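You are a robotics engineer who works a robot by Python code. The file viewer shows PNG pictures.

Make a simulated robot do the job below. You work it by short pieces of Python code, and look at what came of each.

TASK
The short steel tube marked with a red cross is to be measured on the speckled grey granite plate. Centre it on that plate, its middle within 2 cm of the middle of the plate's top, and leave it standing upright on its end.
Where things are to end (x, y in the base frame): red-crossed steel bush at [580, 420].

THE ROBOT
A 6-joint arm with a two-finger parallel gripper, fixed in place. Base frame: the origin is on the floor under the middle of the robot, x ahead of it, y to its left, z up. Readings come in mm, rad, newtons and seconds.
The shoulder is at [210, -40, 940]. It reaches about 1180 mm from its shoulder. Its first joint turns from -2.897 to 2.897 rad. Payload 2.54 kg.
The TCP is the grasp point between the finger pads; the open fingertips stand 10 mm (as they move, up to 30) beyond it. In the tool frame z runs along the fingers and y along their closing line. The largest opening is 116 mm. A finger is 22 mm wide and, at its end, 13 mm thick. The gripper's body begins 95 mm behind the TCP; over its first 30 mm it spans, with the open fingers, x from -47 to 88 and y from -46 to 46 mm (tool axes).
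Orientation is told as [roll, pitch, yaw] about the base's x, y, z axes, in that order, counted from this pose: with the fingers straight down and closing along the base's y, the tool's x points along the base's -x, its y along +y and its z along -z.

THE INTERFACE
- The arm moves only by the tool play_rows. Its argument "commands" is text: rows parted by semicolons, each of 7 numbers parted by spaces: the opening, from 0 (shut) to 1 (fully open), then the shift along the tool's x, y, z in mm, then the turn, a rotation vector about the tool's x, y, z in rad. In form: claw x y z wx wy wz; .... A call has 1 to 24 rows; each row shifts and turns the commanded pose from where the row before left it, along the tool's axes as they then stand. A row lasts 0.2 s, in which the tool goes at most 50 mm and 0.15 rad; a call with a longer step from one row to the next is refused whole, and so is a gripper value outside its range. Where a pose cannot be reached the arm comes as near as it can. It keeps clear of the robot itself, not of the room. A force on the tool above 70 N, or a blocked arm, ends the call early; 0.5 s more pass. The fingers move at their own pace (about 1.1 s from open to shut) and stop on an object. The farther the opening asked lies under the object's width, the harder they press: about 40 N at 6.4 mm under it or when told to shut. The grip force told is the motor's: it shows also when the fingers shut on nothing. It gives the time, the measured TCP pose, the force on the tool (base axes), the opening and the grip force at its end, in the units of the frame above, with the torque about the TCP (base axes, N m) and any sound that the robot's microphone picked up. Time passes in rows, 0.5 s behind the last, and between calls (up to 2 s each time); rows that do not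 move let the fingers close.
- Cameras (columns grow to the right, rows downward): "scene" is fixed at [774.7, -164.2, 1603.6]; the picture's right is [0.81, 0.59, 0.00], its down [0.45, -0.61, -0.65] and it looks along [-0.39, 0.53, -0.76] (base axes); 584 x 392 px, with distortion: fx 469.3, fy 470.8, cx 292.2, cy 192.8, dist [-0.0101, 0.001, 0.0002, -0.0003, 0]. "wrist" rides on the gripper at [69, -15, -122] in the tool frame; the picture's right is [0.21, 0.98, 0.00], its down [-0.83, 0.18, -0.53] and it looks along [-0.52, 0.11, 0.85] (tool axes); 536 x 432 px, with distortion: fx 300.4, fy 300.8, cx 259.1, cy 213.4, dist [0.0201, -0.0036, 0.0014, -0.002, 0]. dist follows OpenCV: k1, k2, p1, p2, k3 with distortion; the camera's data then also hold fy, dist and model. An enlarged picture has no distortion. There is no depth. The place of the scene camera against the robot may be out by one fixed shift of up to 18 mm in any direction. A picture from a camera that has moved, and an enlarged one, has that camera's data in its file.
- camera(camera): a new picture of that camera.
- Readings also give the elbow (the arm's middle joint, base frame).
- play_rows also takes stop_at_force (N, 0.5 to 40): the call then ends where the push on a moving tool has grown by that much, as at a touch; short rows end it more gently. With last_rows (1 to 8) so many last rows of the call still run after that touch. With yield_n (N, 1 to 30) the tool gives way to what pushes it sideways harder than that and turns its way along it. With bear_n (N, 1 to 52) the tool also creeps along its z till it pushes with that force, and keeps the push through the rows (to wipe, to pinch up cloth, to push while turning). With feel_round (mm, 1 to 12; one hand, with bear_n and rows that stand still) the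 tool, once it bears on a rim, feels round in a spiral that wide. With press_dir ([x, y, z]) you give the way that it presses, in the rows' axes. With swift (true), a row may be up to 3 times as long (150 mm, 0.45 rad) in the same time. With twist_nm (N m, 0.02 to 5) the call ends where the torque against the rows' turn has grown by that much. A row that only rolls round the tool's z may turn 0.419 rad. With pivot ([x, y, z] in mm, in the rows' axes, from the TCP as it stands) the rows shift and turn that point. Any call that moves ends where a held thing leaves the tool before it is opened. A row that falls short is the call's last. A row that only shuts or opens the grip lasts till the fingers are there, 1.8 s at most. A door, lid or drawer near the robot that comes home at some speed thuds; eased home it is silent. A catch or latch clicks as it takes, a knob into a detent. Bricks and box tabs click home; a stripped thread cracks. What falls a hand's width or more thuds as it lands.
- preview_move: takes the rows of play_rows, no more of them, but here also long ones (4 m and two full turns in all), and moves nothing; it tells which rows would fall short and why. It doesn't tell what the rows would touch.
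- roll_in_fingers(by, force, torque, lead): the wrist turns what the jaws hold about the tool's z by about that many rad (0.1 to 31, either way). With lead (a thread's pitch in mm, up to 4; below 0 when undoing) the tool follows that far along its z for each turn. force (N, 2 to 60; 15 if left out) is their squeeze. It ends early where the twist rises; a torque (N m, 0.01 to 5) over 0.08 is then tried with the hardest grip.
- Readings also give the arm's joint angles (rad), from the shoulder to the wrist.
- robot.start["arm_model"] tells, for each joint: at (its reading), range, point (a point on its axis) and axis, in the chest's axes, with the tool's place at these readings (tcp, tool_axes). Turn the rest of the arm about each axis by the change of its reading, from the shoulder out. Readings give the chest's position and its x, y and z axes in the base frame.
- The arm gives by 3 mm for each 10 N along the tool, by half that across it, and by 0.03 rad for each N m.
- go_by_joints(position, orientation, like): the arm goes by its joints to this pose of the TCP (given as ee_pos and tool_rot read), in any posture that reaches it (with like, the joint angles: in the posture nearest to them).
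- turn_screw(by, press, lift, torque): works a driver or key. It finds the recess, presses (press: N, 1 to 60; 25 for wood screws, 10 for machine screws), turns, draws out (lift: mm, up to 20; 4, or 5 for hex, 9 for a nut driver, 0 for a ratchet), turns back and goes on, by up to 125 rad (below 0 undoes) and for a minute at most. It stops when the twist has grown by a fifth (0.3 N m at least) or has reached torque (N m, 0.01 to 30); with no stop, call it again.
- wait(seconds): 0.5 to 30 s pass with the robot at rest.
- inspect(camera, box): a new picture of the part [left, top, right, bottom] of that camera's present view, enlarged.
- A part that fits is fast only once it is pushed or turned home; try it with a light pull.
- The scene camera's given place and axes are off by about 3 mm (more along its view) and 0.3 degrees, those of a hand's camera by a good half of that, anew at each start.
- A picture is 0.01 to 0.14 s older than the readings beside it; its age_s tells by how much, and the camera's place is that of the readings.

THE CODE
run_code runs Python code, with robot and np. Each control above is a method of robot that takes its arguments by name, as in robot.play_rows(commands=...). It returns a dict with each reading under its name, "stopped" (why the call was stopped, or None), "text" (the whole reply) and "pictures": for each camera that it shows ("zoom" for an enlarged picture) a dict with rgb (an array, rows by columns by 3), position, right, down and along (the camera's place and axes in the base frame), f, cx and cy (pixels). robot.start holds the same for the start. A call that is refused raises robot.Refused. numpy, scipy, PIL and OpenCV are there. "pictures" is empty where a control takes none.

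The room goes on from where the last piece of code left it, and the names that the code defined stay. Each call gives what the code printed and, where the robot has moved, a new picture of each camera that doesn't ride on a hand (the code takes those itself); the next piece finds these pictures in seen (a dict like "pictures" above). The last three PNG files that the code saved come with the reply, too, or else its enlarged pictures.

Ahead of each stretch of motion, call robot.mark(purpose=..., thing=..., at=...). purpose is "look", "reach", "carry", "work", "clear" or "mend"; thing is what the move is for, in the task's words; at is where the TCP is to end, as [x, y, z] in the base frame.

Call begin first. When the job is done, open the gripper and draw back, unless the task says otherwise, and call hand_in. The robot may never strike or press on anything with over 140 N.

Request:
begin()

```text
The code runs in /workdir/runs/start0.
time_s: 0.0
ee_pos: [356.0, 242.9, 1144.1]
tool_rot: [0.002, 0.002, -0.001]
force: [0.0, 0.0, 0.6]
wrist_torque: [0.0, 0.0, -0.01]
grip_width: 115.9
grip_force: 0.1
joint angles: [-1.096, -0.403, 0.0, 1.468, 0.002, 1.571, 1.094]
elbow: [132.7, -196.5, 1347.2]
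chest position: [209.9, -0.3, 939.0]
chest axes: [[1.0, 0.0, -0.0005], [0.0, 1.0, 0.0], [0.0005, 0.0, 1.0]]
at 0 s; pictures: scene
```

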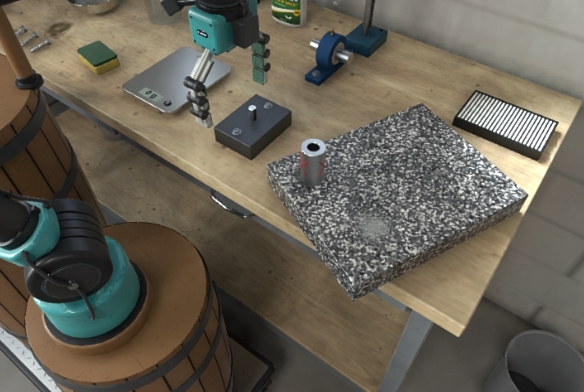

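```python
from PIL import Image
s=robot.start
print({k:v for k,v in s.items() if k not in('pictures',)})
p=s['pictures']['scene']
print({k:v for k,v in p.items() if k!='rgb'})
z1=robot.inspect(camera='scene',box=[270,120,360,200])
z2=robot.inspect(camera='scene',box=[250,85,550,310])
w=robot.camera(camera='wrist')
for n,z in (('z1',z1),('z2',z2),('w',w)):
    for k,v in z['pictures'].items():
        print(n,k,v['rgb'].shape,{a:b for a,b in v.items() if a!='rgb'})
        Image.fromarray(v['rgb']).save(n+'.png')
```

```text
{'stopped': None, 'text': 'time_s: 0.0\nee_pos: [356.0, 242.9, 1144.1]\ntool_rot: [0.002, 0.002, -0.001]\nforce: [0.0, 0.0, 0.6]\nwrist_torque: [0.0, 0.0, -0.01]\ngrip_width: 115.9\ngrip_force: 0.1\njoint angles: [-1.096, -0.403, 0.0, 1.468, 0.002, 1.571, 1.094]\nelbow: [132.7, -196.5, 1347.2]\nchest position: [209.9, -0.3, 939.0]\nchest axes: [[1.0, 0.0, -0.0005], [0.0, 1.0, 0.0], [0.0005, 0.0, 1.0]]', 'time_s': 0.0, 'ee_pos': [356.0, 242.9, 1144.1], 'tool_rot': [0.002, 0.002, -0.001], 'force': [0.0, 0.0, 0.6], 'wrist_torque': [0.0, 0.0, -0.01], 'grip_width': 115.9, 'grip_force': 0.1, 'joint angles': [-1.096, -0.403, 0.0, 1.468, 0.002, 1.571, 1.094], 'elbow': [132.7, -196.5, 1347.2], 'chest position': [209.9, -0.3, 939.0], 'chest axes': [[1.0, 0.0, -0.0005], [0.0, 1.0, 0.0], [0.0005, 0.0, 1.0]], 'arm_model': {'at': [-1.09537, -0.40335, 0.0, 1.46835, 0.00087, 1.56992, 1.09519], 'range': [[-2.86234, 2.86234], [-0.90757, 1.46608], [0.0, 0.0], [0.48869, 2.9147], [-2.86234, 2.86234], [-2.00713, 2.00713], [-3.00197, 3.00197]], 'point': [[-0.4, -40.0, -159.2], [-0.4, -40.0, 0.8], [-24.5, -86.6, 123.6], [-80.6, -195.4, 410.2], [99.1, 153.8, 450.7], [144.9, 242.7, 450.7], [144.9, 242.8, 385.7]], 'axis': [[0.0005, 0.0, -1.0], [0.0, 0.0, 0.0], [0.0, 0.0, 0.0],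 [0.0, 0.0, 0.0], [0.4578, 0.8891, 0.0002], [-0.8891, 0.4578, 0.0005], [0.0, 0.0012, -1.0]], 'slides': [False, False, False, False, False, False, False], 'tcp': [144.9, 243.0, 205.7], 'tool_axes': [[-1.0, -0.0002, 0.0], [-0.0001, 1.0, 0.0012], [0.0, 0.0012, -1.0]]}}
{'position': array([ 774.7, -164.2, 1603.6]), 'right': array([0.8076, 0.5897, 0.    ]), 'down': array([ 0.4458, -0.6105, -0.6547]), 'along': array([-0.3861,  0.5287, -0.7559]), 'f': 469.3, 'cx': 292.2, 'cy': 192.8, 'fy': 470.8, 'dist': array([-0.0101,  0.001 ,  0.0002, -0.0003,  0.    ]), 'model': 'radial', 'age_s': 0.082}
z1 zoom (391, 584, 3) {'position': array([ 774.7, -164.2, 1603.6]), 'right': array([0.8076, 0.5897, 0.    ]), 'down': array([ 0.4458, -0.6105, -0.6547]), 'along': array([-0.3861,  0.5287, -0.7559]), 'f': 2302.4, 'cx': 179.8, 'cy': 356.1, 'age_s': 0.082}
z2 zoom (391, 584, 3) {'position': array([ 774.7, -164.2, 1603.6]), 'right': array([0.8076, 0.5897, 0.    ]), 'down': array([ 0.4458, -0.6105, -0.6547]), 'along': array([-0.3861,  0.5287, -0.7559]), 'f': 816.0, 'cx': 103.5, 'cy': 187.6, 'age_s': 0.082}
w wrist (432, 536, 3) {'position': array([ 287.9,  228.3, 1266.5]), 'right': array([-2.144e-01,  9.768e-01,  2.000e-04]), 'down': array([0.8257, 0.1812, 0.5341]), 'along': array([ 0.5216,  0.1147, -0.8454]), 'f': 300.4, 'cx': 259.1, 'cy': 213.4, 'fy': 300.8, 'dist': array([ 0.0201, -0.0036,  0.0014, -0.002 ,  0.    ]), 'model': 'radial', 'age_s': 0.071}
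at 0 s; pictures: z1.png, z2.png, w.png
```

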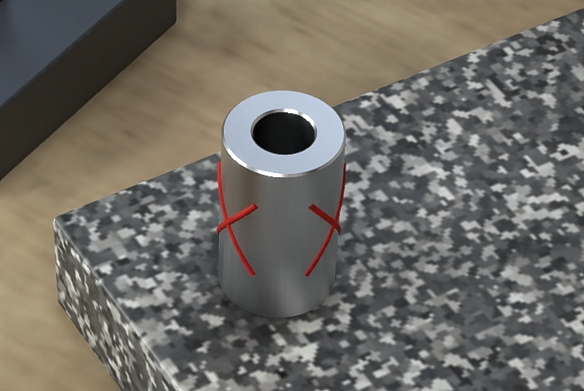

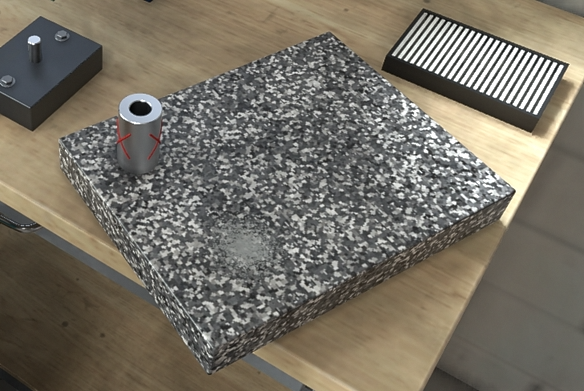

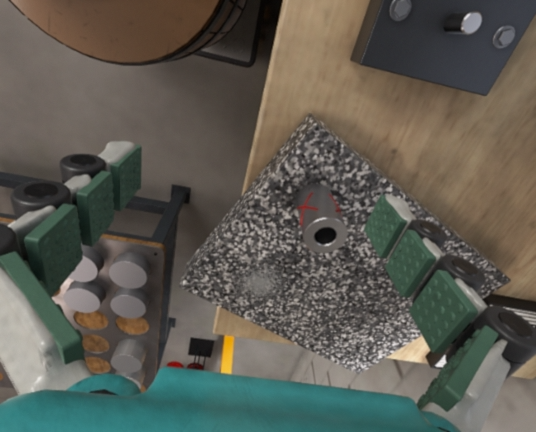

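```python
import cv2
Z={}
def zoom(cam,box,name):
    z=robot.inspect(camera=cam,box=box)['pictures']['zoom']; Z[name]=z; return z
def grid(names,fn,cols=2):
    ims=[Z[n]['rgb'] for n in names]
    h=max(i.shape[0] for i in ims); w=max(i.shape[1] for i in ims)
    rows=(len(ims)+cols-1)//cols
    o=np.zeros((rows*h,cols*w,3),np.uint8)
    for k,i in enumerate(ims): o[(k//cols)*h:(k//cols)*h+i.shape[0],(k%cols)*w:(k%cols)*w+i.shape[1]]=i
    Image.fromarray(o).save(fn); print(fn,h,w)
zoom('scene',[240,145,300,185],'sA');zoom('scene',[392,85,452,125],'sB');zoom('scene',[498,178,558,218],'sC');zoom('scene',[325,265,385,305],'sD')
grid(['sA','sB','sC','sD'],'a.png')
zoom('wrist',[280,175,370,260],'wb');zoom('wrist',[265,90,355,160],'wA');zoom('wrist',[160,245,250,315],'wD');zoom('scene',[335,195,415,255],'patch')
grid(['wb','wA','wD','patch'],'b.png')
```

```text
a.png 391 584
b.png 434 584
at 0 s; pictures: a.png, b.png
```

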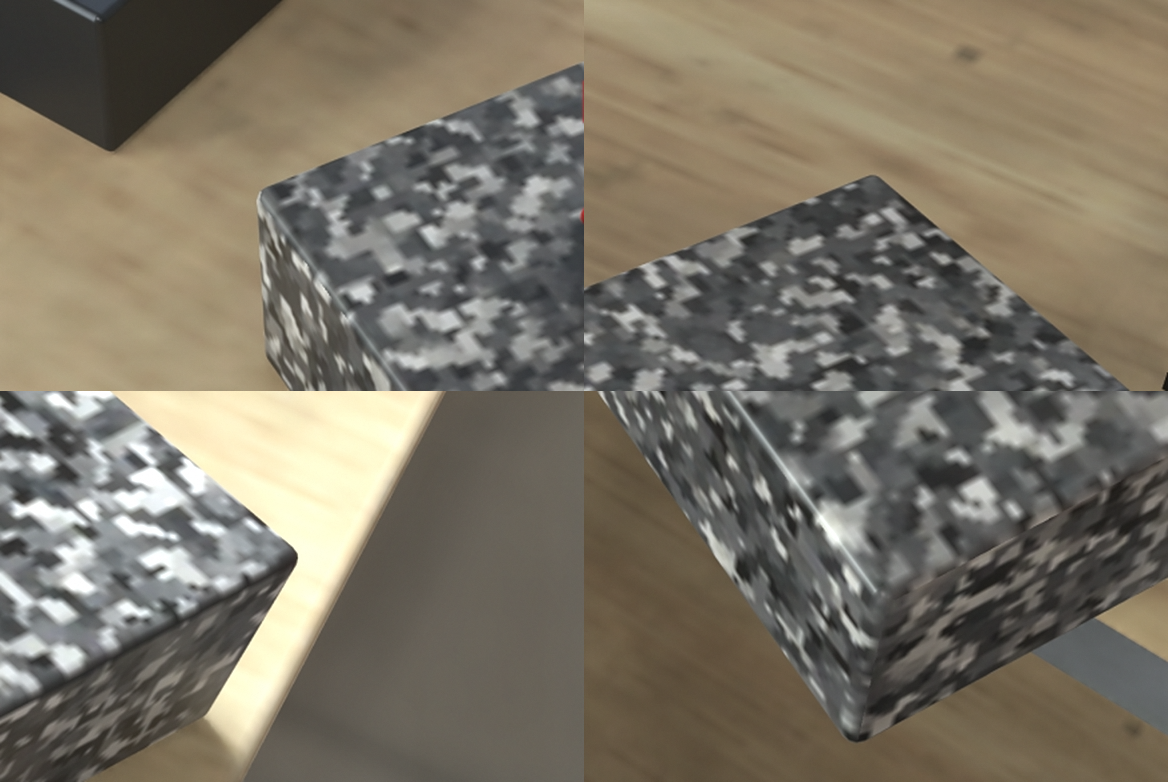

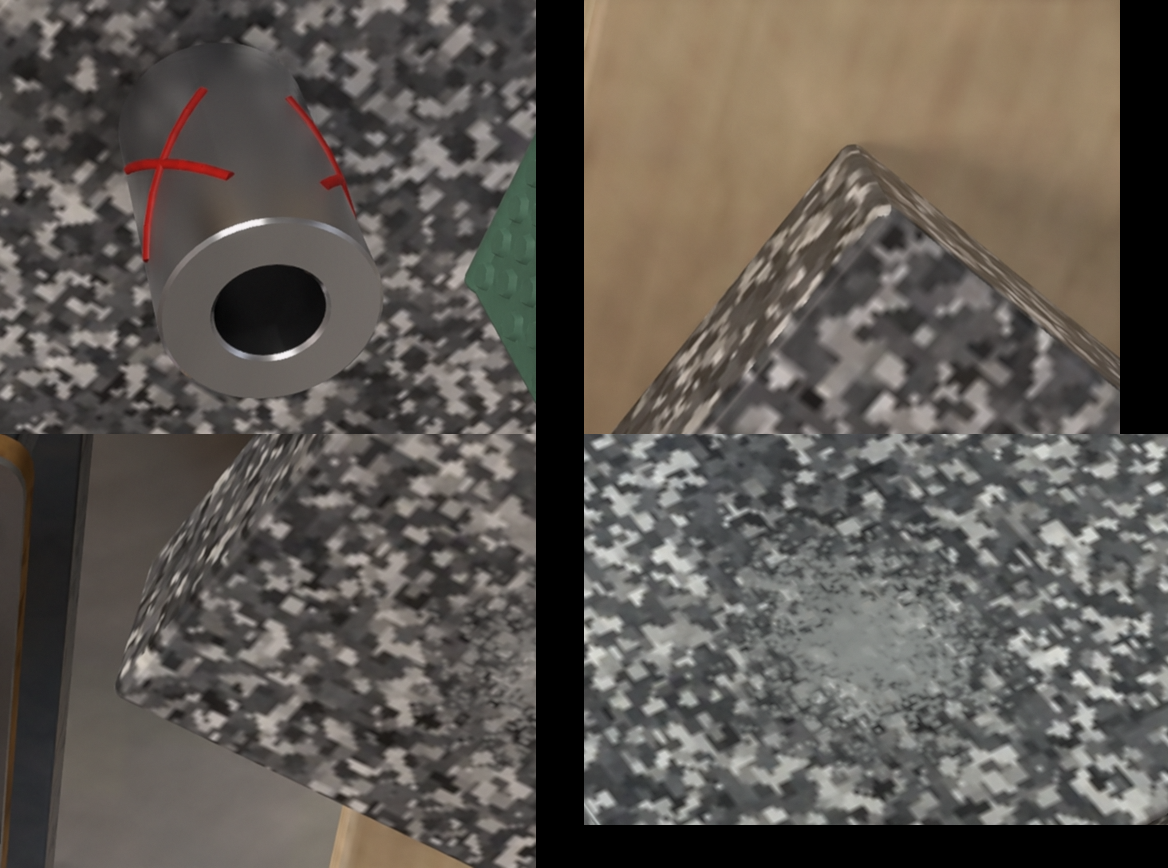

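```python
Z['z1']=z1['pictures']['zoom'];Z['z2']=z2['pictures']['zoom'];Z['w']=w['pictures']['wrist'];Z['s']=p
def ray(c,u,v):
    if 'dist' in c:
        K=np.array([[c['f'],0,c['cx']],[0,c['fy'],c['cy']],[0,0,1]])
        x,y=cv2.undistortPoints(np.array([[[u,v]]],float),K,c['dist'])[0,0]
    else: x,y=(u-c['cx'])/c['f'],(v-c['cy'])/c['f']
    d=c['along']+x*c['right']+y*c['down']; return c['position'],d/np.linalg.norm(d)
def tri(*rs):
    A=sum(np.eye(3)-np.outer(d,d) for o,d in rs); b=sum((np.eye(3)-np.outer(d,d))@o for o,d in rs)
    P=np.linalg.solve(A,b); return P.round(1),[(o+d*((P-o)@d)-P).round(1) for o,d in rs]
def atz(r,z): o,d=r; return o+d*(z-o[2])/d[2]
def proj(c,P):
    q=np.array(P)-c['position']; return np.stack([c['cx']+c['f']*(q@c['right'])/(q@c['along']),c['cy']+c['f']*(q@c['down'])/(q@c['along'])],-1)
print('top',tri(ray(Z['z1'],283.5,132),ray(Z['wb'],270,310)))
print('A',tri(ray(Z['sA'],261,192),ray(Z['wA'],890-584,204)))
print('Abot',tri(ray(Z['sA'],267,358),ray(Z['wA'],850-584,144)))
print('D',tri(ray(Z['sD'],885-584,603-391),ray(Z['wD'],117,694-434)))
print('C',tri(ray(Z['sC'],298,553-391),ray(Z['w'],360,372)))
print('B',tri(ray(Z['sB'],874-584,174),ray(Z['w'],510,280)))
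cs=[ray(Z['sA'],261,192),ray(Z['sB'],874-584,174),ray(Z['sC'],298,553-391),ray(Z['sD'],885-584,603-391)]
for z in (900,920,940,960):
    P=np.array([atz(r,z) for r in cs]); print(z,P.mean(0).round(1),np.linalg.norm(P-np.roll(P,1,0),axis=1).round(1))
zoom('scene',[170,20,290,135],'g');zoom('wrist',[470,250,536,310],'wB');zoom('wrist',[325,335,395,395],'wC');zoom('wrist',[430,0,500,55],'wp');zoom('scene',[225,92,285,132],'sp')
grid(['g','wB','wC','wp','sp'],'a.png')
```

```text
top (array([ 449.3,  336. , 1030.5]), [array([2. , 5.5, 3.7]), array([-2. , -5.5, -3.7])])
A (array([362.3, 309.2, 958.8]), [array([2.9, 5. , 1.9]), array([-2.9, -5. , -1.9])])
Abot (array([363.1, 308.4, 912.6]), [array([2.5, 4.2, 1.4]), array([-2.5, -4.2, -1.4])])
D (array([635.2, 188.9, 951.8]), [array([2.1, 4. , 1.8]), array([-2.1, -4. , -1.8])])
C (array([794.6, 540.6, 946.4]), [array([0.4, 4.5, 4.9]), array([-0.4, -4.5, -4.9])])
B (array([520.3, 660.8, 949.8]), [array([-0.2,  5.1,  6.6]), array([ 0.2, -5.1, -6.6])])
900 [561.8 480.2 900. ] [329.3 415.9 328.9 415.3]
920 [567.8 461.9 920. ] [320.  404.1 319.5 403.5]
940 [573.9 443.6 940. ] [310.6 392.3 310.2 391.7]
960 [579.9 425.3 960. ] [301.2 380.5 300.8 379.9]
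a.png 434 584
at 0 s; pictures: a.png
```

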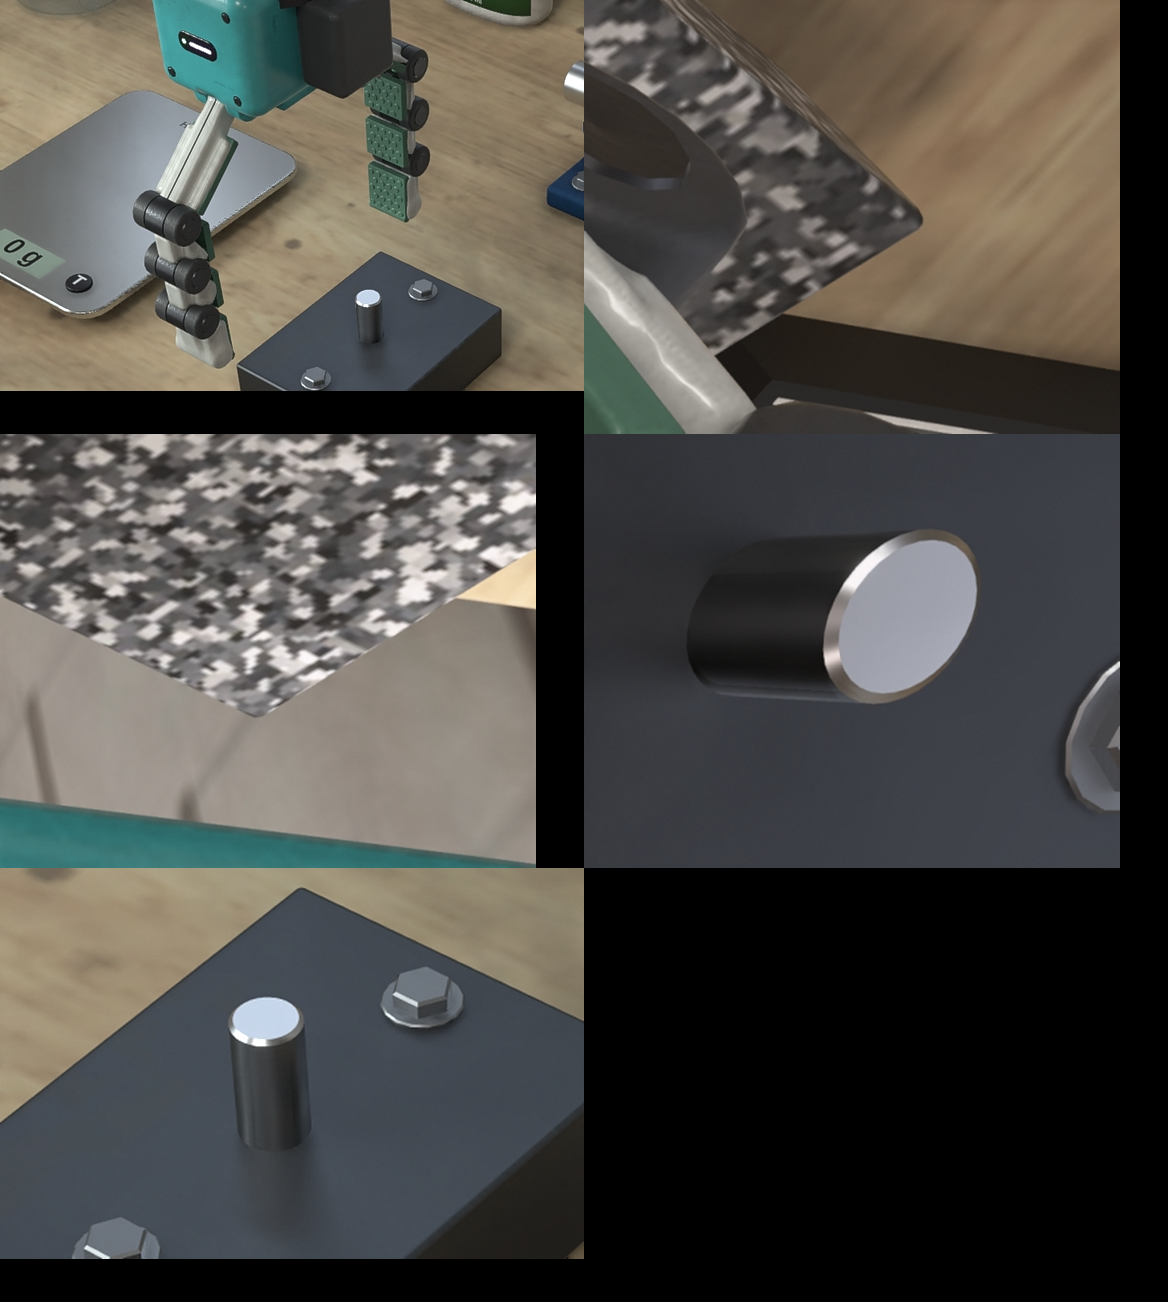

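```python
zoom('scene',[235,58,285,92],'sfR');zoom('scene',[182,100,232,134],'sfL');zoom('wrist',[350,185,440,265],'wfR');zoom('wrist',[80,130,170,215],'wfL')
grid(['sfR','sfL','wfR','wfL'],'a.png')
T=np.array(s['ee_pos'])
for n,sg in (('sfR',1),('sfL',-1),('wfR',1),('wfL',-1)):
    print(n,[proj(Z[n],T+[dx,58*sg,-10]).round(0) for dx in(-11,11)])
```

```text
a.png 434 584
sfR [array([150., 364.]), array([271., 421.])]
sfL [array([192., 321.]), array([316., 388.])]
wfR [array([169.,  41.]), array([ 76., 233.])]
wfL [array([334.,  72.]), array([333., 288.])]
at 0 s; pictures: a.png
```

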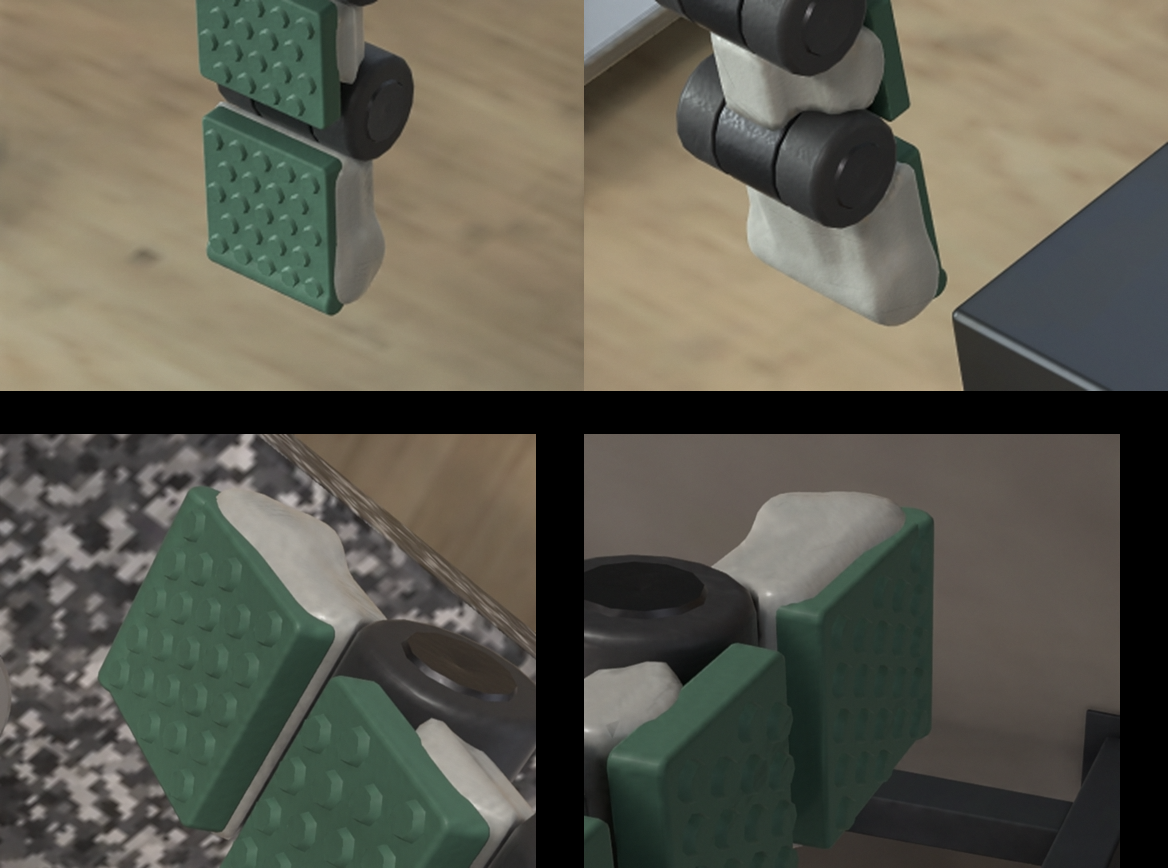

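```python
from scipy.optimize import least_squares
from scipy.spatial.transform import Rotation as Rot
obs={'top':[('z1',283.5,132),('wb',270,310)],
'A':[('sA',261,192),('wA',306,204)],'Ab':[('sA',267,358),('wA',266,144)],
'D':[('sD',301,212),('wD',117,260)],'C':[('sC',298,162),('wC',257,284)],'B':[('sB',290,174),('wB',339,223)],
'pin':[('sp',267,150),('wp',324,183)],
'f1':[('sfR',207,256),('wfR',192,54)],'f2':[('sfR',331,316),('wfR',98,246)],'f3':[('wfL',349,80)],'f4':[('wfL',348,302),('sfL',364,285)]}
known={'f1':T+[-11,58,-10],'f2':T+[11,58,-10],'f3':T+[-11,-58,-10],'f4':T+[11,-58,-10]}
def corr(c,x):
    sc=abs(c['position'][2]-1603.6)<.2
    t,r=(x[0:3],x[3:6]) if sc else (x[6:9],x[9:12])
    M=np.stack([c['right'],c['down'],c['along']],1); M2=M@Rot.from_rotvec(r).as_matrix()
    d=dict(c); d['position']=c['position']+M@t; d['right'],d['down'],d['along']=M2.T; return d
def solve():
    names=list(obs)
    P0=[known[n] if n in known else tri(*[ray(Z[a],u,v) for a,u,v in obs[n]])[0] for n in names]
    def res(x):
        P=dict(zip(names,x[12:].reshape(-1,3))); r=[]
        for n in names:
            for a,u,v in obs[n]: r+=list((proj(corr(Z[a],x),P[n])-[u,v])/(2 if n in('top','pin') else 4))
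            if n in known: r+=list((P[n]-known[n])/0.8)
        zs=np.array([P[k][2] for k in 'ABCD']); r+=list((zs-zs.mean())/0.5)
        r+=list(x[0:3]/10)+list(x[3:6]/.004)+list(x[6:9]/1.5)+list(x[9:12]/.0025)
        return np.array(r)
    o=least_squares(res,np.r_[np.zeros(12),np.ravel(P0)],x_scale='jac'); P=dict(zip(names,o.x[12:].reshape(-1,3)))
    print(o.cost,o.x[:12].round(4)); print({k:v.round(1) for k,v in P.items()}); print('mid',np.mean([P[k] for k in 'ABCD'],0))
    return o.x[:12],P
X,P=solve()
c=corr(Z['z1'],X); zt=P['top'][2]
print('dia',np.linalg.norm(atz(ray(c,221,133),zt)-atz(ray(c,346,133),zt)),'bore',np.linalg.norm(atz(ray(c,253,133),zt)-atz(ray(c,314,133),zt)))
```

```text
5.260598688112385 [-6.6122e+00  8.5221e+00  1.1763e+01 -4.3000e-03 -2.3000e-03 -2.1000e-03
 -1.4174e+00 -8.0500e-01  2.7850e-01  1.8000e-03 -1.3000e-03  6.0000e-04]
{'top': array([ 448.4,  329.7, 1023.3]), 'A': array([361.1, 304.6, 947.6]), 'Ab': array([361.8, 304. , 900.3]), 'D': array([633.7, 182. , 947.6]), 'C': array([787.9, 525.6, 947.7]), 'B': array([517. , 647.5, 947.8]), 'pin': array([250.5, 399. , 970. ]), 'f1': array([ 345. ,  301.2, 1134.3]), 'f2': array([ 367.1,  301.3, 1134.1]), 'f3': array([ 344.8,  184.7, 1134.1]), 'f4': array([ 367.1,  184.8, 1134.2])}
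mid [574.92903592 414.91311333 947.67602667]
dia 44.16035514184912 bore 21.550253306065564
at 0 s; pictures: none, as the robot has not moved
```

```python
R0=np.diag([-1.,1,-1])
cmd=T.copy()
def rows_for(pts,gs,start=None):
    prev=cmd.copy() if start is None else start; out=[]
    gs=np.broadcast_to(gs,len(pts))
    for q,g in zip(pts,gs):
        d=R0.T@(np.array(q)-prev); prev=np.array(q,float)
        out.append('%.3f %.2f %.2f %.2f 0 0 0'%(g,*d))
    return '; '.join(out)
def ease(n): t=np.arange(1,n+1)/n; return 3*t**2-2*t**3
def bez(ctrl,n):
    from math import comb
    ctrl=np.array(ctrl,float); m=len(ctrl)-1; t=np.linspace(0,1,400)[:,None]
    c=sum(comb(m,i)*t**i*(1-t)**(m-i)*ctrl[i] for i in range(m+1))
    L=np.r_[0,np.cumsum(np.linalg.norm(np.diff(c,axis=0),axis=1))]
    return np.stack([np.interp(ease(n)*L[-1],L,c[:,k]) for k in range(3)],1)
def go(pts,gs,**k):
    global cmd
    r=robot.play_rows(commands=rows_for(pts,gs),**k); cmd=np.array(pts[-1],float); print(r['text']); return r
pre=np.array([449,330.5,1072])
pts=bez([cmd,[449,330.5,1135],pre],8)
print(robot.preview_move(commands=rows_for([pre,[449,330,1000],[449,330,1040],[580,420,1040],[580,420,1000],[580,420,1130]],0.75))['text'])
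robot.mark(purpose='reach',thing='red-crossed steel bush',at=[449,330.5,1003])
r=go(pts,np.linspace(1,0.72,8))
zoom('wrist',[170,130,370,330],'wb2'); Z['w2']=robot.camera(camera='wrist')['pictures']['wrist']; zoom('scene',[245,80,385,200],'s2')
print(proj(corr(Z['wb2'],X),P['top']))
grid(['wb2','w2','s2'],'a.png')
```

```text
every row is in reach
time_s: 2.6
ee_pos: [450.5, 329.7, 1073.4]
tool_rot: [0.005, 0.001, 0.001]
force: [0.0, 0.3, -0.8]
wrist_torque: [0.01, 0.01, -0.02]
grip_width: 83.4
grip_force: 0.0
joint angles: [-0.995, -0.113, 0.0, 1.73, 0.003, 1.566, 0.993]
elbow: [180.8, -82.7, 1380.5]
joints allow a turn about the tool's z of: [1.92, -4.014]
chest position: [210.0, 0.1, 939.0]
chest axes: [[1.0, 0.0, -0.0006], [0.0, 1.0, -0.0004], [0.0006, 0.0004, 1.0]]
[247.2601359  66.6945899]
a.png 434 584
at 3 s; pictures: scene, a.png
```

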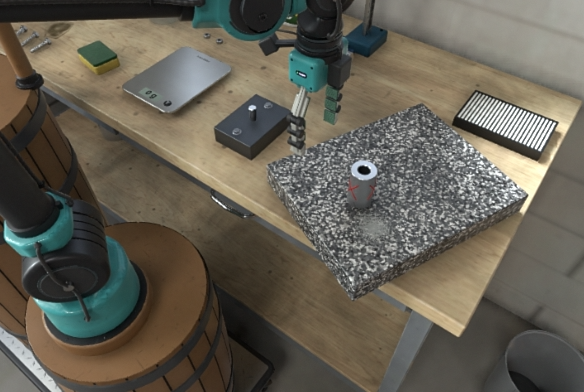

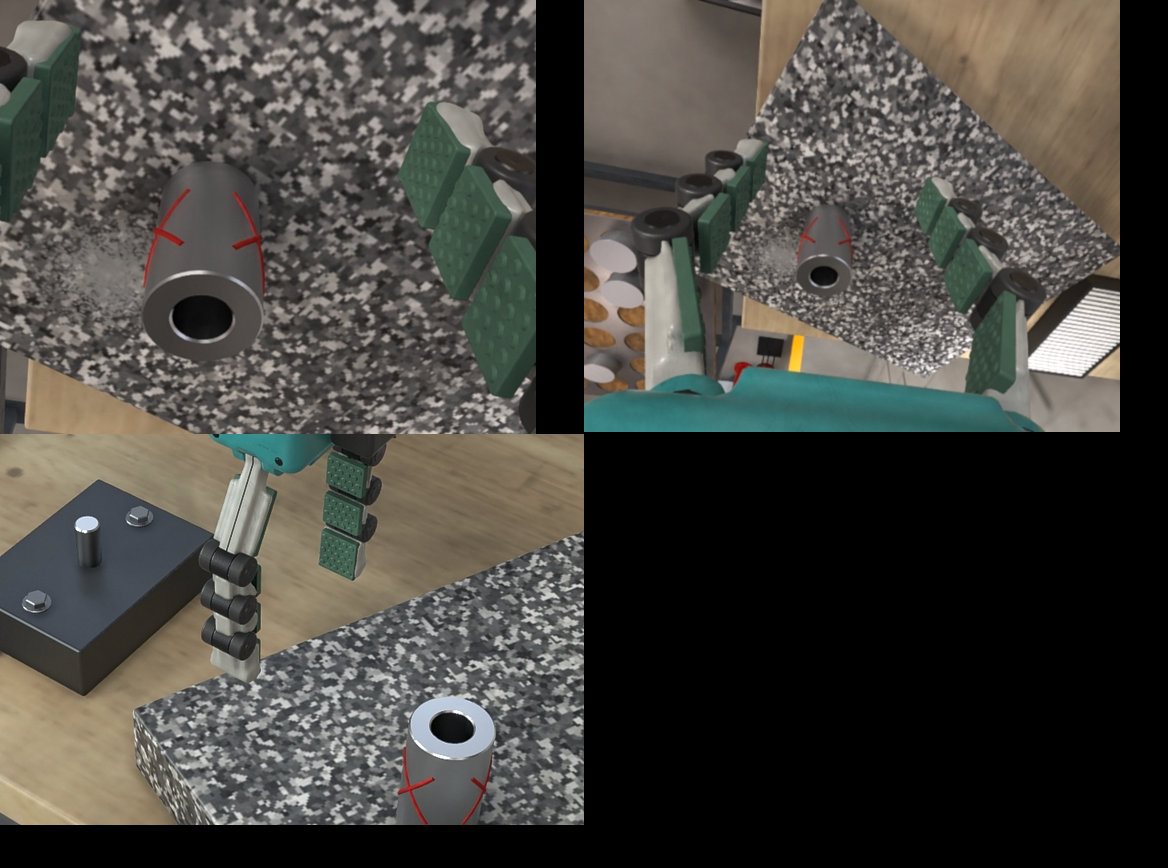

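```python
zoom('scene',[320,145,410,220],'sb3');zoom('wrist',[180,195,300,305],'wb3');zoom('wrist',[170,130,370,330],'wb2b');zoom('wrist',[300,335,380,400],'wC3')
grid(['sb3','wb3','wb2b','wC3'],'a.png')
print(np.abs(Z['wb2b']['rgb'].astype(int)-Z['wb2']['rgb']).mean())
```

```text
a.png 434 584
3.353344166265447
at 3 s; pictures: a.png
```

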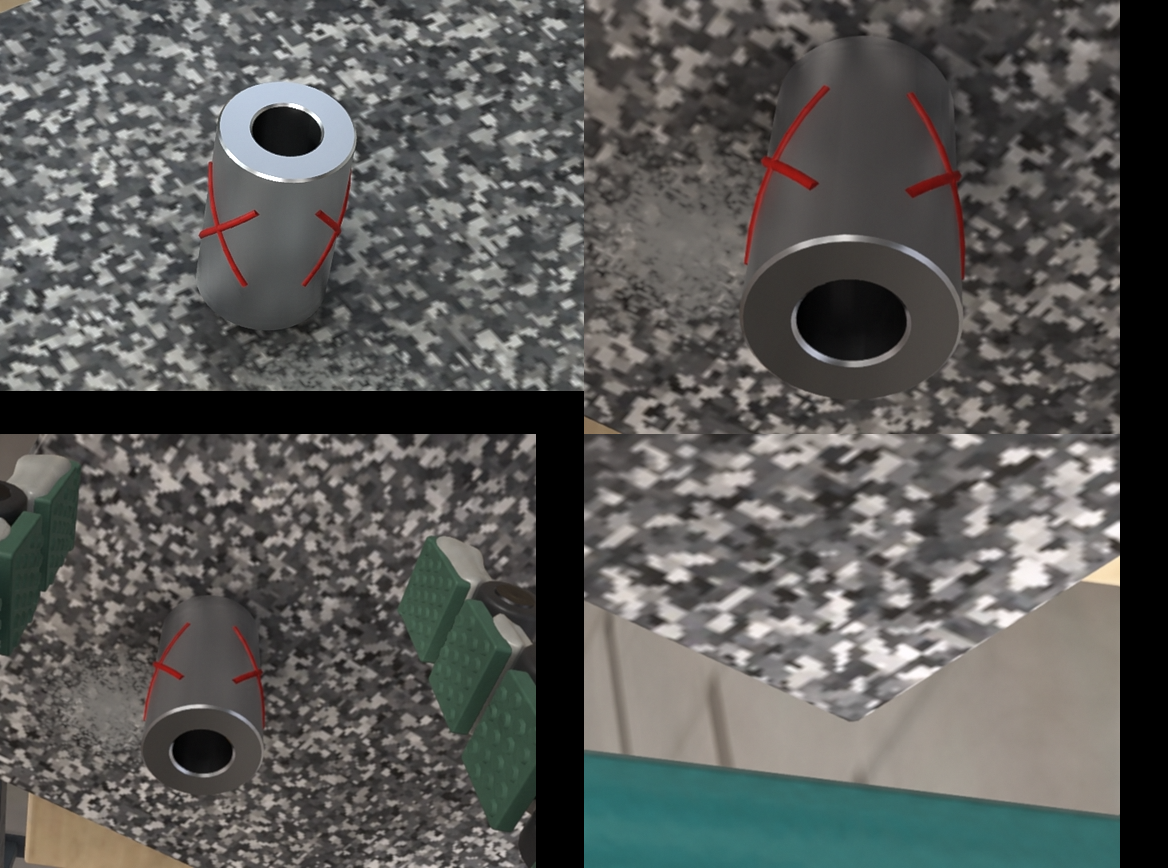

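```python
obs['top2']=[('sb3',286.5,130),('wb3',268,322)]
obs['C'].append(('wC3',276,289))
X,P=solve()
for n,u,v in obs['top2']: print(n,atz(ray(corr(Z[n],X),u,v),P['top'][2]).round(1))
print(tri(*[ray(Z[a],u,v) for a,u,v in obs['top2']]))
def overlay(n,c0,ztop,zb,rad=22):
    im=Z[n]['rgb'].copy(); a=np.linspace(0,2*np.pi,40)
    for z in (ztop,zb):
        for q in proj(corr(Z[n],X),np.stack([c0[0]+rad*np.cos(a),c0[1]+rad*np.sin(a),a*0+z],1)): cv2.circle(im,tuple(int(round(k)) for k in q),1,(0,255,0),-1)
    Z[n+'o']={'rgb':im}
for n in('sb3','wb3'): overlay(n,P['top2'],P['top2'][2],P['A'][2])
grid(['sb3o','wb3o'],'a.png')
```

```text
9.518468542234748 [-6.54040e+00  8.45960e+00  1.21094e+01 -4.20000e-03 -2.30000e-03
 -2.90000e-03 -1.52700e+00 -7.76900e-01  1.20000e-01  1.90000e-03
 -4.00000e-04 -1.00000e-04]
{'top': array([ 448.4,  329.9, 1023.3]), 'A': array([361. , 304.9, 947. ]), 'Ab': array([361.7, 304.1, 900.1]), 'D': array([633.7, 182.4, 947.1]), 'C': array([787.4, 527.4, 946.8]), 'B': array([516.7, 648.5, 947.2]), 'pin': array([250.1, 399.4, 969.6]), 'f1': array([ 345. ,  301.3, 1134.3]), 'f2': array([ 367.1,  301.4, 1134.1]), 'f3': array([ 344.8,  184.7, 1134.1]), 'f4': array([ 367.2,  184.8, 1134.2]), 'top2': array([ 546.3,  335.5, 1021.7])}
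mid [574.70623539 415.81156845 947.0307873 ]
sb3 [ 547.1  335.1 1023.3]
wb3 [ 544.4  335.  1023.3]
(array([ 547.4,  342.2, 1028.5]), [array([3.1, 5.5, 3.7]), array([-3.1, -5.5, -3.7])])
a.png 434 584
at 3 s; pictures: a.png
```

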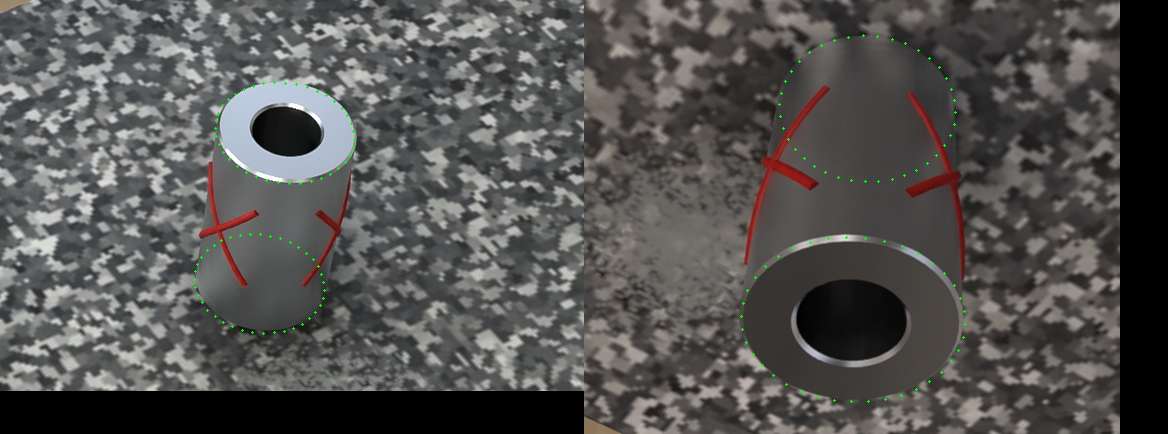

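```python
robot.mark(purpose='reach',thing='red-crossed steel bush',at=[546,335.5,1003])
pts=bez([cmd,[535,335.5,1078],[545.5,335.8,1058]],6)
r=go(pts,0.72)
zoom('wrist',[160,80,380,260],'wb4'); zoom('scene',[300,95,440,220],'s4')
for n in('wb4','s4'): overlay(n,P['top2'],P['top2'][2],P['A'][2])
grid(['wb4o','s4o'],'a.png')
```

```text
time_s: 4.2
ee_pos: [544.2, 337.4, 1058.6]
tool_rot: [0.001, 0.0, 0.001]
force: [-0.3, 0.0, -0.2]
wrist_torque: [-0.02, -0.04, 0.01]
grip_width: 83.4
grip_force: 0.1
joint angles: [-0.845, 0.037, 0.0, 1.775, 0.0, 1.571, 0.845]
elbow: [221.4, -29.3, 1384.4]
joints allow a turn about the tool's z of: [2.094, -3.84]
chest position: [210.1, 0.2, 939.0]
chest axes: [[1.0, 0.0, -0.0006], [0.0, 1.0, -0.0006], [0.0006, 0.0006, 1.0]]
a.png 434 584
at 4 s; pictures: scene, a.png
```

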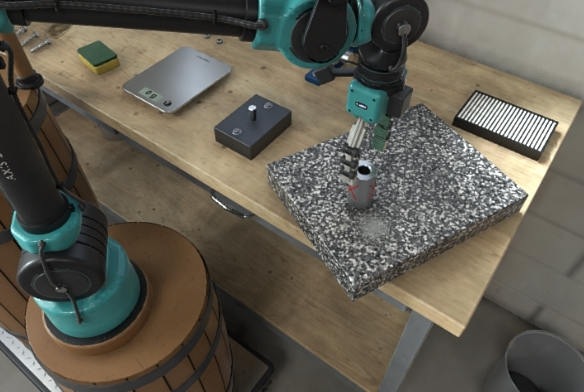

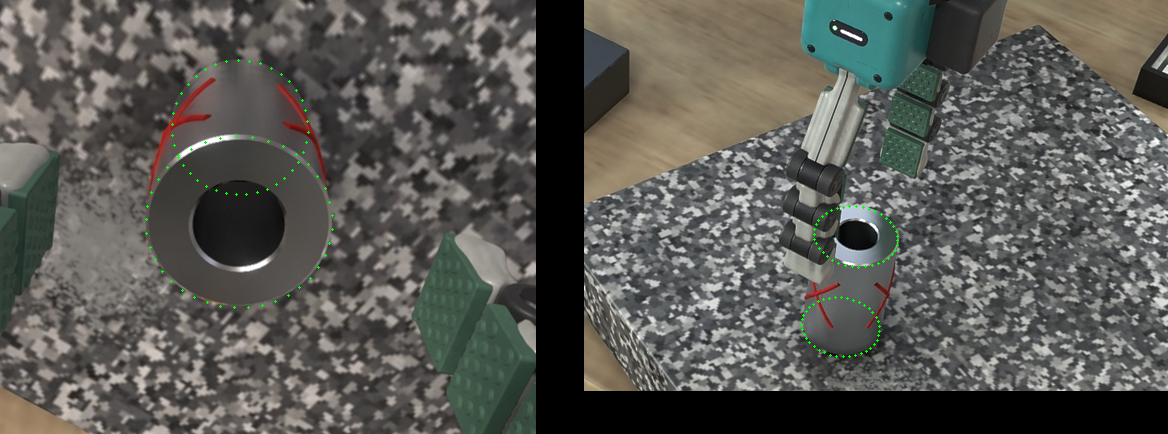

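```python
robot.mark(purpose='reach',thing='red-crossed steel bush',at=[546,335.5,1000])
g=np.array([546.4,334.8,1000])
pts=list(bez([cmd,g],5))+[g]
r=go(pts,[0.72,0.72,0.68,0.62,0.58,0.0])
Z['w5']=robot.camera(camera='wrist')['pictures']['wrist']; zoom('scene',[300,115,440,230],'s5')
for n in('w5','s5'): overlay(n,P['top2'],P['top2'][2],P['A'][2])
grid(['w5o','s5o'],'a.png')
```

```text
time_s: 7.3
ee_pos: [545.7, 335.8, 1001.0]
tool_rot: [-0.003, 0.004, 0.002]
force: [0.9, -0.3, -0.1]
wrist_torque: [0.03, -0.09, -0.02]
grip_width: 43.6
grip_force: 39.9
joint angles: [-0.841, 0.075, 0.0, 1.925, 0.0, 1.574, 0.84]
elbow: [231.2, -14.8, 1384.3]
joints allow a turn about the tool's z of: [2.094, -3.84]
chest position: [210.7, 0.8, 939.6]
chest axes: [[1.0, 0.0, -0.0007], [0.0, 1.0, -0.0006], [0.0007, 0.0006, 1.0]]
a.png 432 584
at 7 s; pictures: scene, a.png
```

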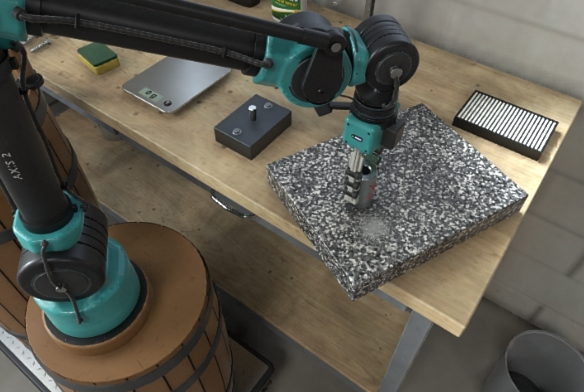

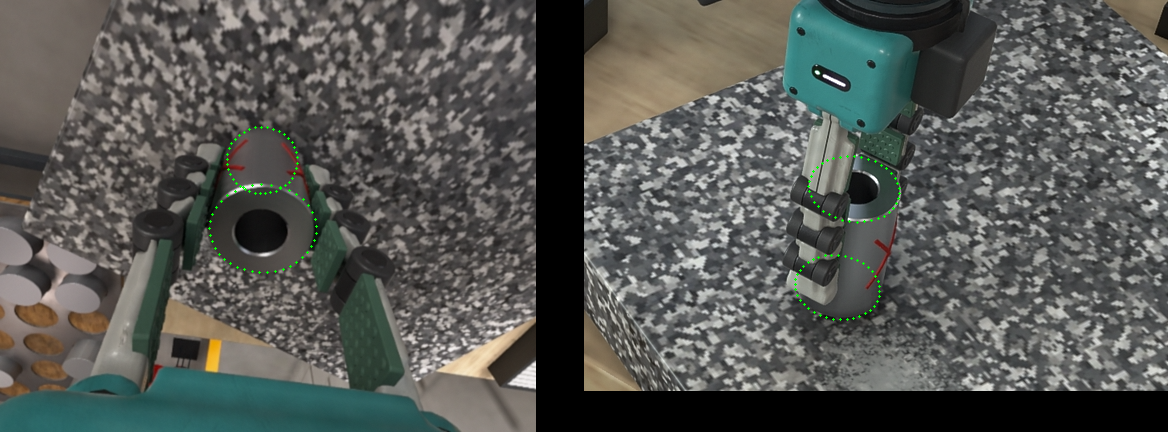

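```python
tx,ty=577,417.3
robot.mark(purpose='carry',thing='red-crossed steel bush',at=[tx,ty,1000])
pts=bez([cmd,cmd+[0,0,42],[tx,ty,1045],[tx,ty,1009]],10)
r=go(pts,0.0)
if r['stopped'] is None and r['grip_width']>40 and r['force'][2]<-3:
    r=go([[tx,ty,z] for z in (1006,1004,1002,1000.5,999,997.5)],0.0,stop_at_force=5)
Z['w6']=robot.camera(camera='wrist')['pictures']['wrist']; zoom('scene',[250,70,550,310],'s6')
for n in('w6','s6'): overlay(n,[tx,ty],P['top2'][2],P['A'][2])
grid(['w6o','s6o'],'a.png')
```

```text
time_s: 9.8
ee_pos: [576.2, 419.0, 1009.0]
tool_rot: [-0.003, 0.004, 0.002]
force: [-0.3, 0.0, -6.5]
wrist_torque: [0.03, -0.01, -0.03]
grip_width: 43.6
grip_force: 39.6
joint angles: [-0.897, 0.248, 0.0, 1.868, 0.0, 1.574, 0.895]
elbow: [276.8, 44.8, 1372.9]
joints allow a turn about the tool's z of: [2.094, -3.84]
chest position: [210.8, 1.2, 939.6]
chest axes: [[1.0, 0.0, -0.0008], [0.0, 1.0, -0.0011], [0.0008, 0.0011, 1.0]]
time_s: 11.6
ee_pos: [577.0, 419.0, 1000.1]
tool_rot: [-0.003, 0.004, 0.002]
force: [0.5, -0.7, -4.2]
wrist_torque: [0.03, -0.03, 0.0]
grip_width: 43.6
grip_force: 39.2
joint angles: [-0.897, 0.253, 0.0, 1.89, 0.0, 1.574, 0.895]
elbow: [281.4, 45.8, 1369.7]
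joints allow a turn about the tool's z of: [2.094, -3.84]
chest position: [210.8, 1.2, 939.6]
chest axes: [[1.0, 0.0, -0.0008], [0.0, 1.0, -0.0011], [0.0008, 0.0011, 1.0]]
stopped in row 6: the force on the tool changed by as much as was asked; the commanded pose now lies on the row's line, as far along as the tool got
a.png 432 584
at 12 s; pictures: scene, a.png
```

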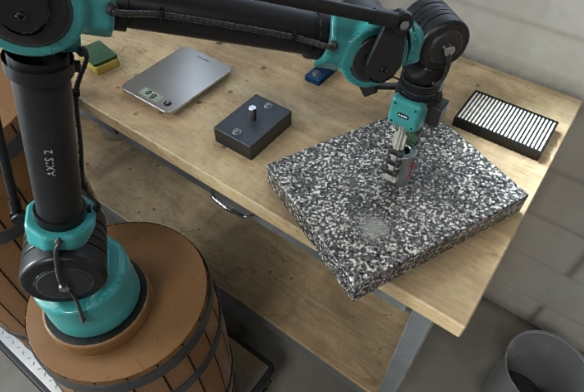

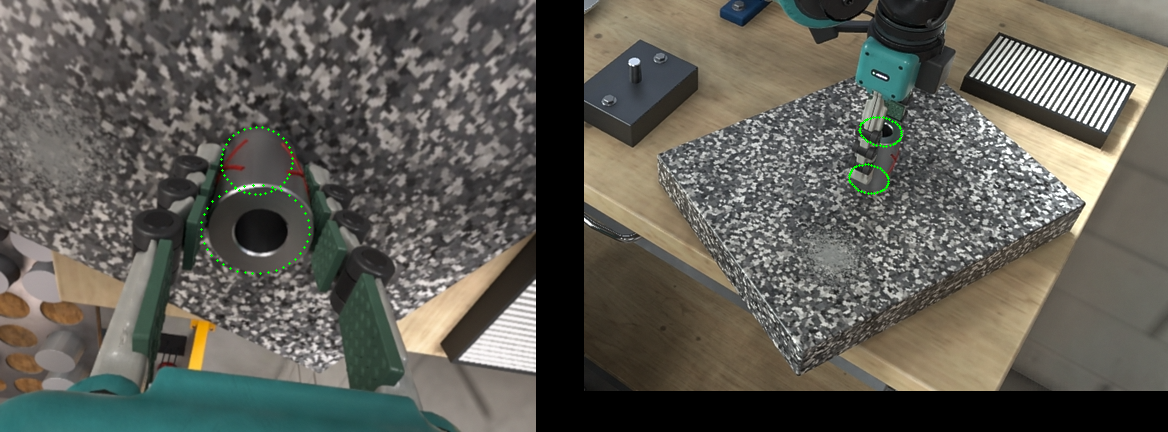

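```python
cmd=np.array([tx,ty,1000.])
robot.mark(purpose='clear',thing='red-crossed steel bush',at=[tx,ty,1150])
pts=[cmd.copy()]+list(bez([cmd,cmd+[0,0,150]],7))
r=go(pts,[0.7,0.76,0.84,0.92,1,1,1,1])
zoom('wrist',[170,40,330,190],'w7'); zoom('scene',[360,120,450,200],'s7'); zoom('scene',[250,85,550,310],'s8')
for n in('w7','s7'): overlay(n,[577.5,418.7],P['top2'][2],P['A'][2])
im=Z['s8']['rgb'].copy(); q={k:tuple(int(round(a)) for a in proj(corr(Z['s8'],X),P[k])) for k in 'ABCD'}
cv2.line(im,q['A'],q['C'],(255,255,0));cv2.line(im,q['B'],q['D'],(255,255,0));Z['s8o']={'rgb':im}
grid(['w7o','s7o','s8o'],'a.png')
```

```text
time_s: 14.5
ee_pos: [575.0, 417.9, 1151.4]
tool_rot: [-0.003, 0.0, 0.002]
force: [0.0, 0.2, 1.0]
wrist_torque: [-0.01, 0.0, 0.03]
grip_width: 115.9
grip_force: 0.0
joint angles: [-0.899, 0.206, 0.0, 1.515, -0.002, 1.571, 0.897]
elbow: [268.8, 29.2, 1374.1]
joints allow a turn about the tool's z of: [2.094, -3.84]
chest position: [210.6, 1.0, 939.7]
chest axes: [[1.0, 0.0, -0.0007], [0.0, 1.0, -0.0009], [0.0007, 0.0009, 1.0]]
a.png 434 584
at 14 s; pictures: scene, a.png
```

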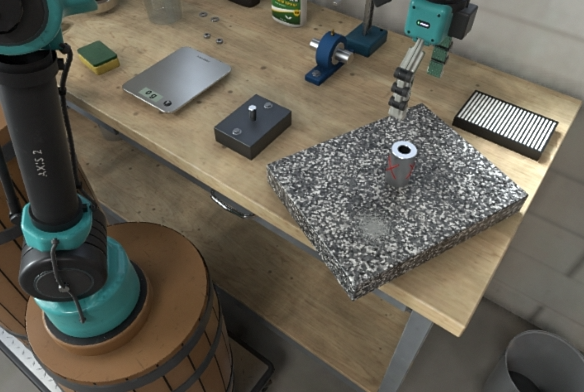

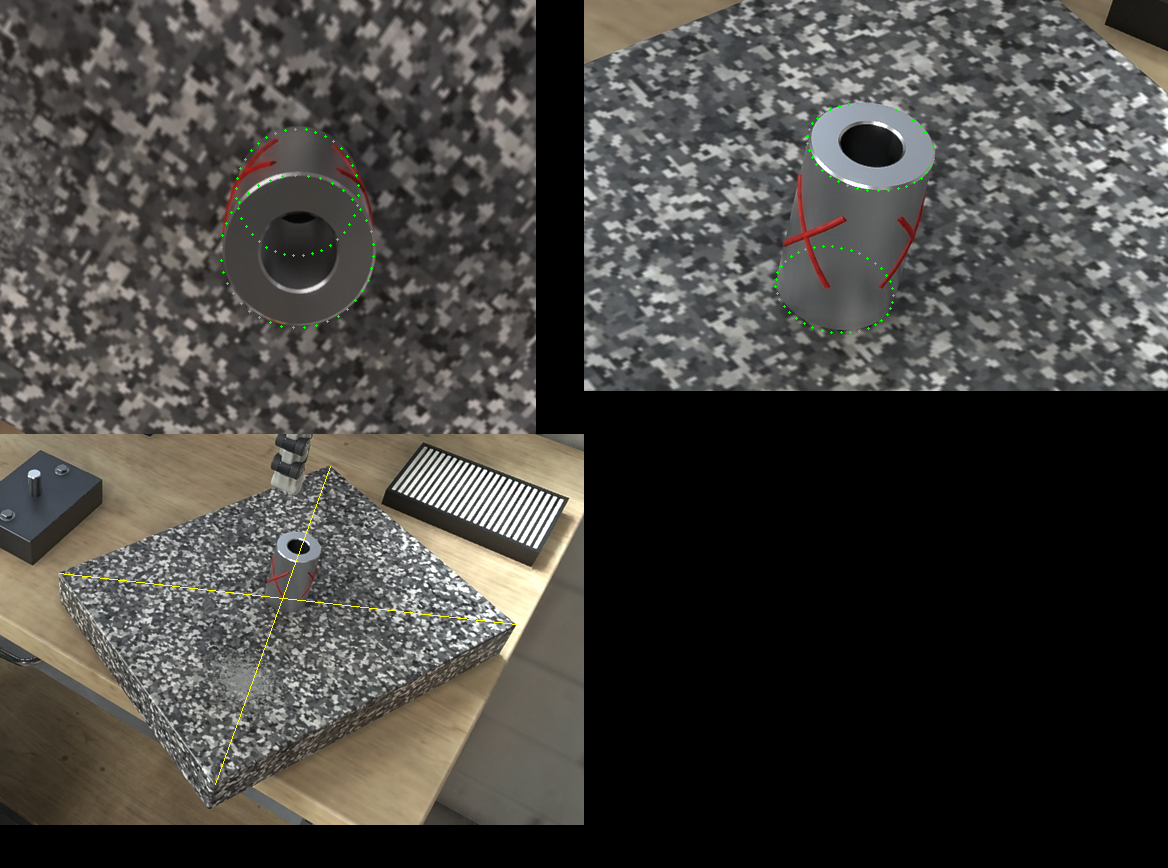

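Request:
hand_in()

```text
Handed in.
```

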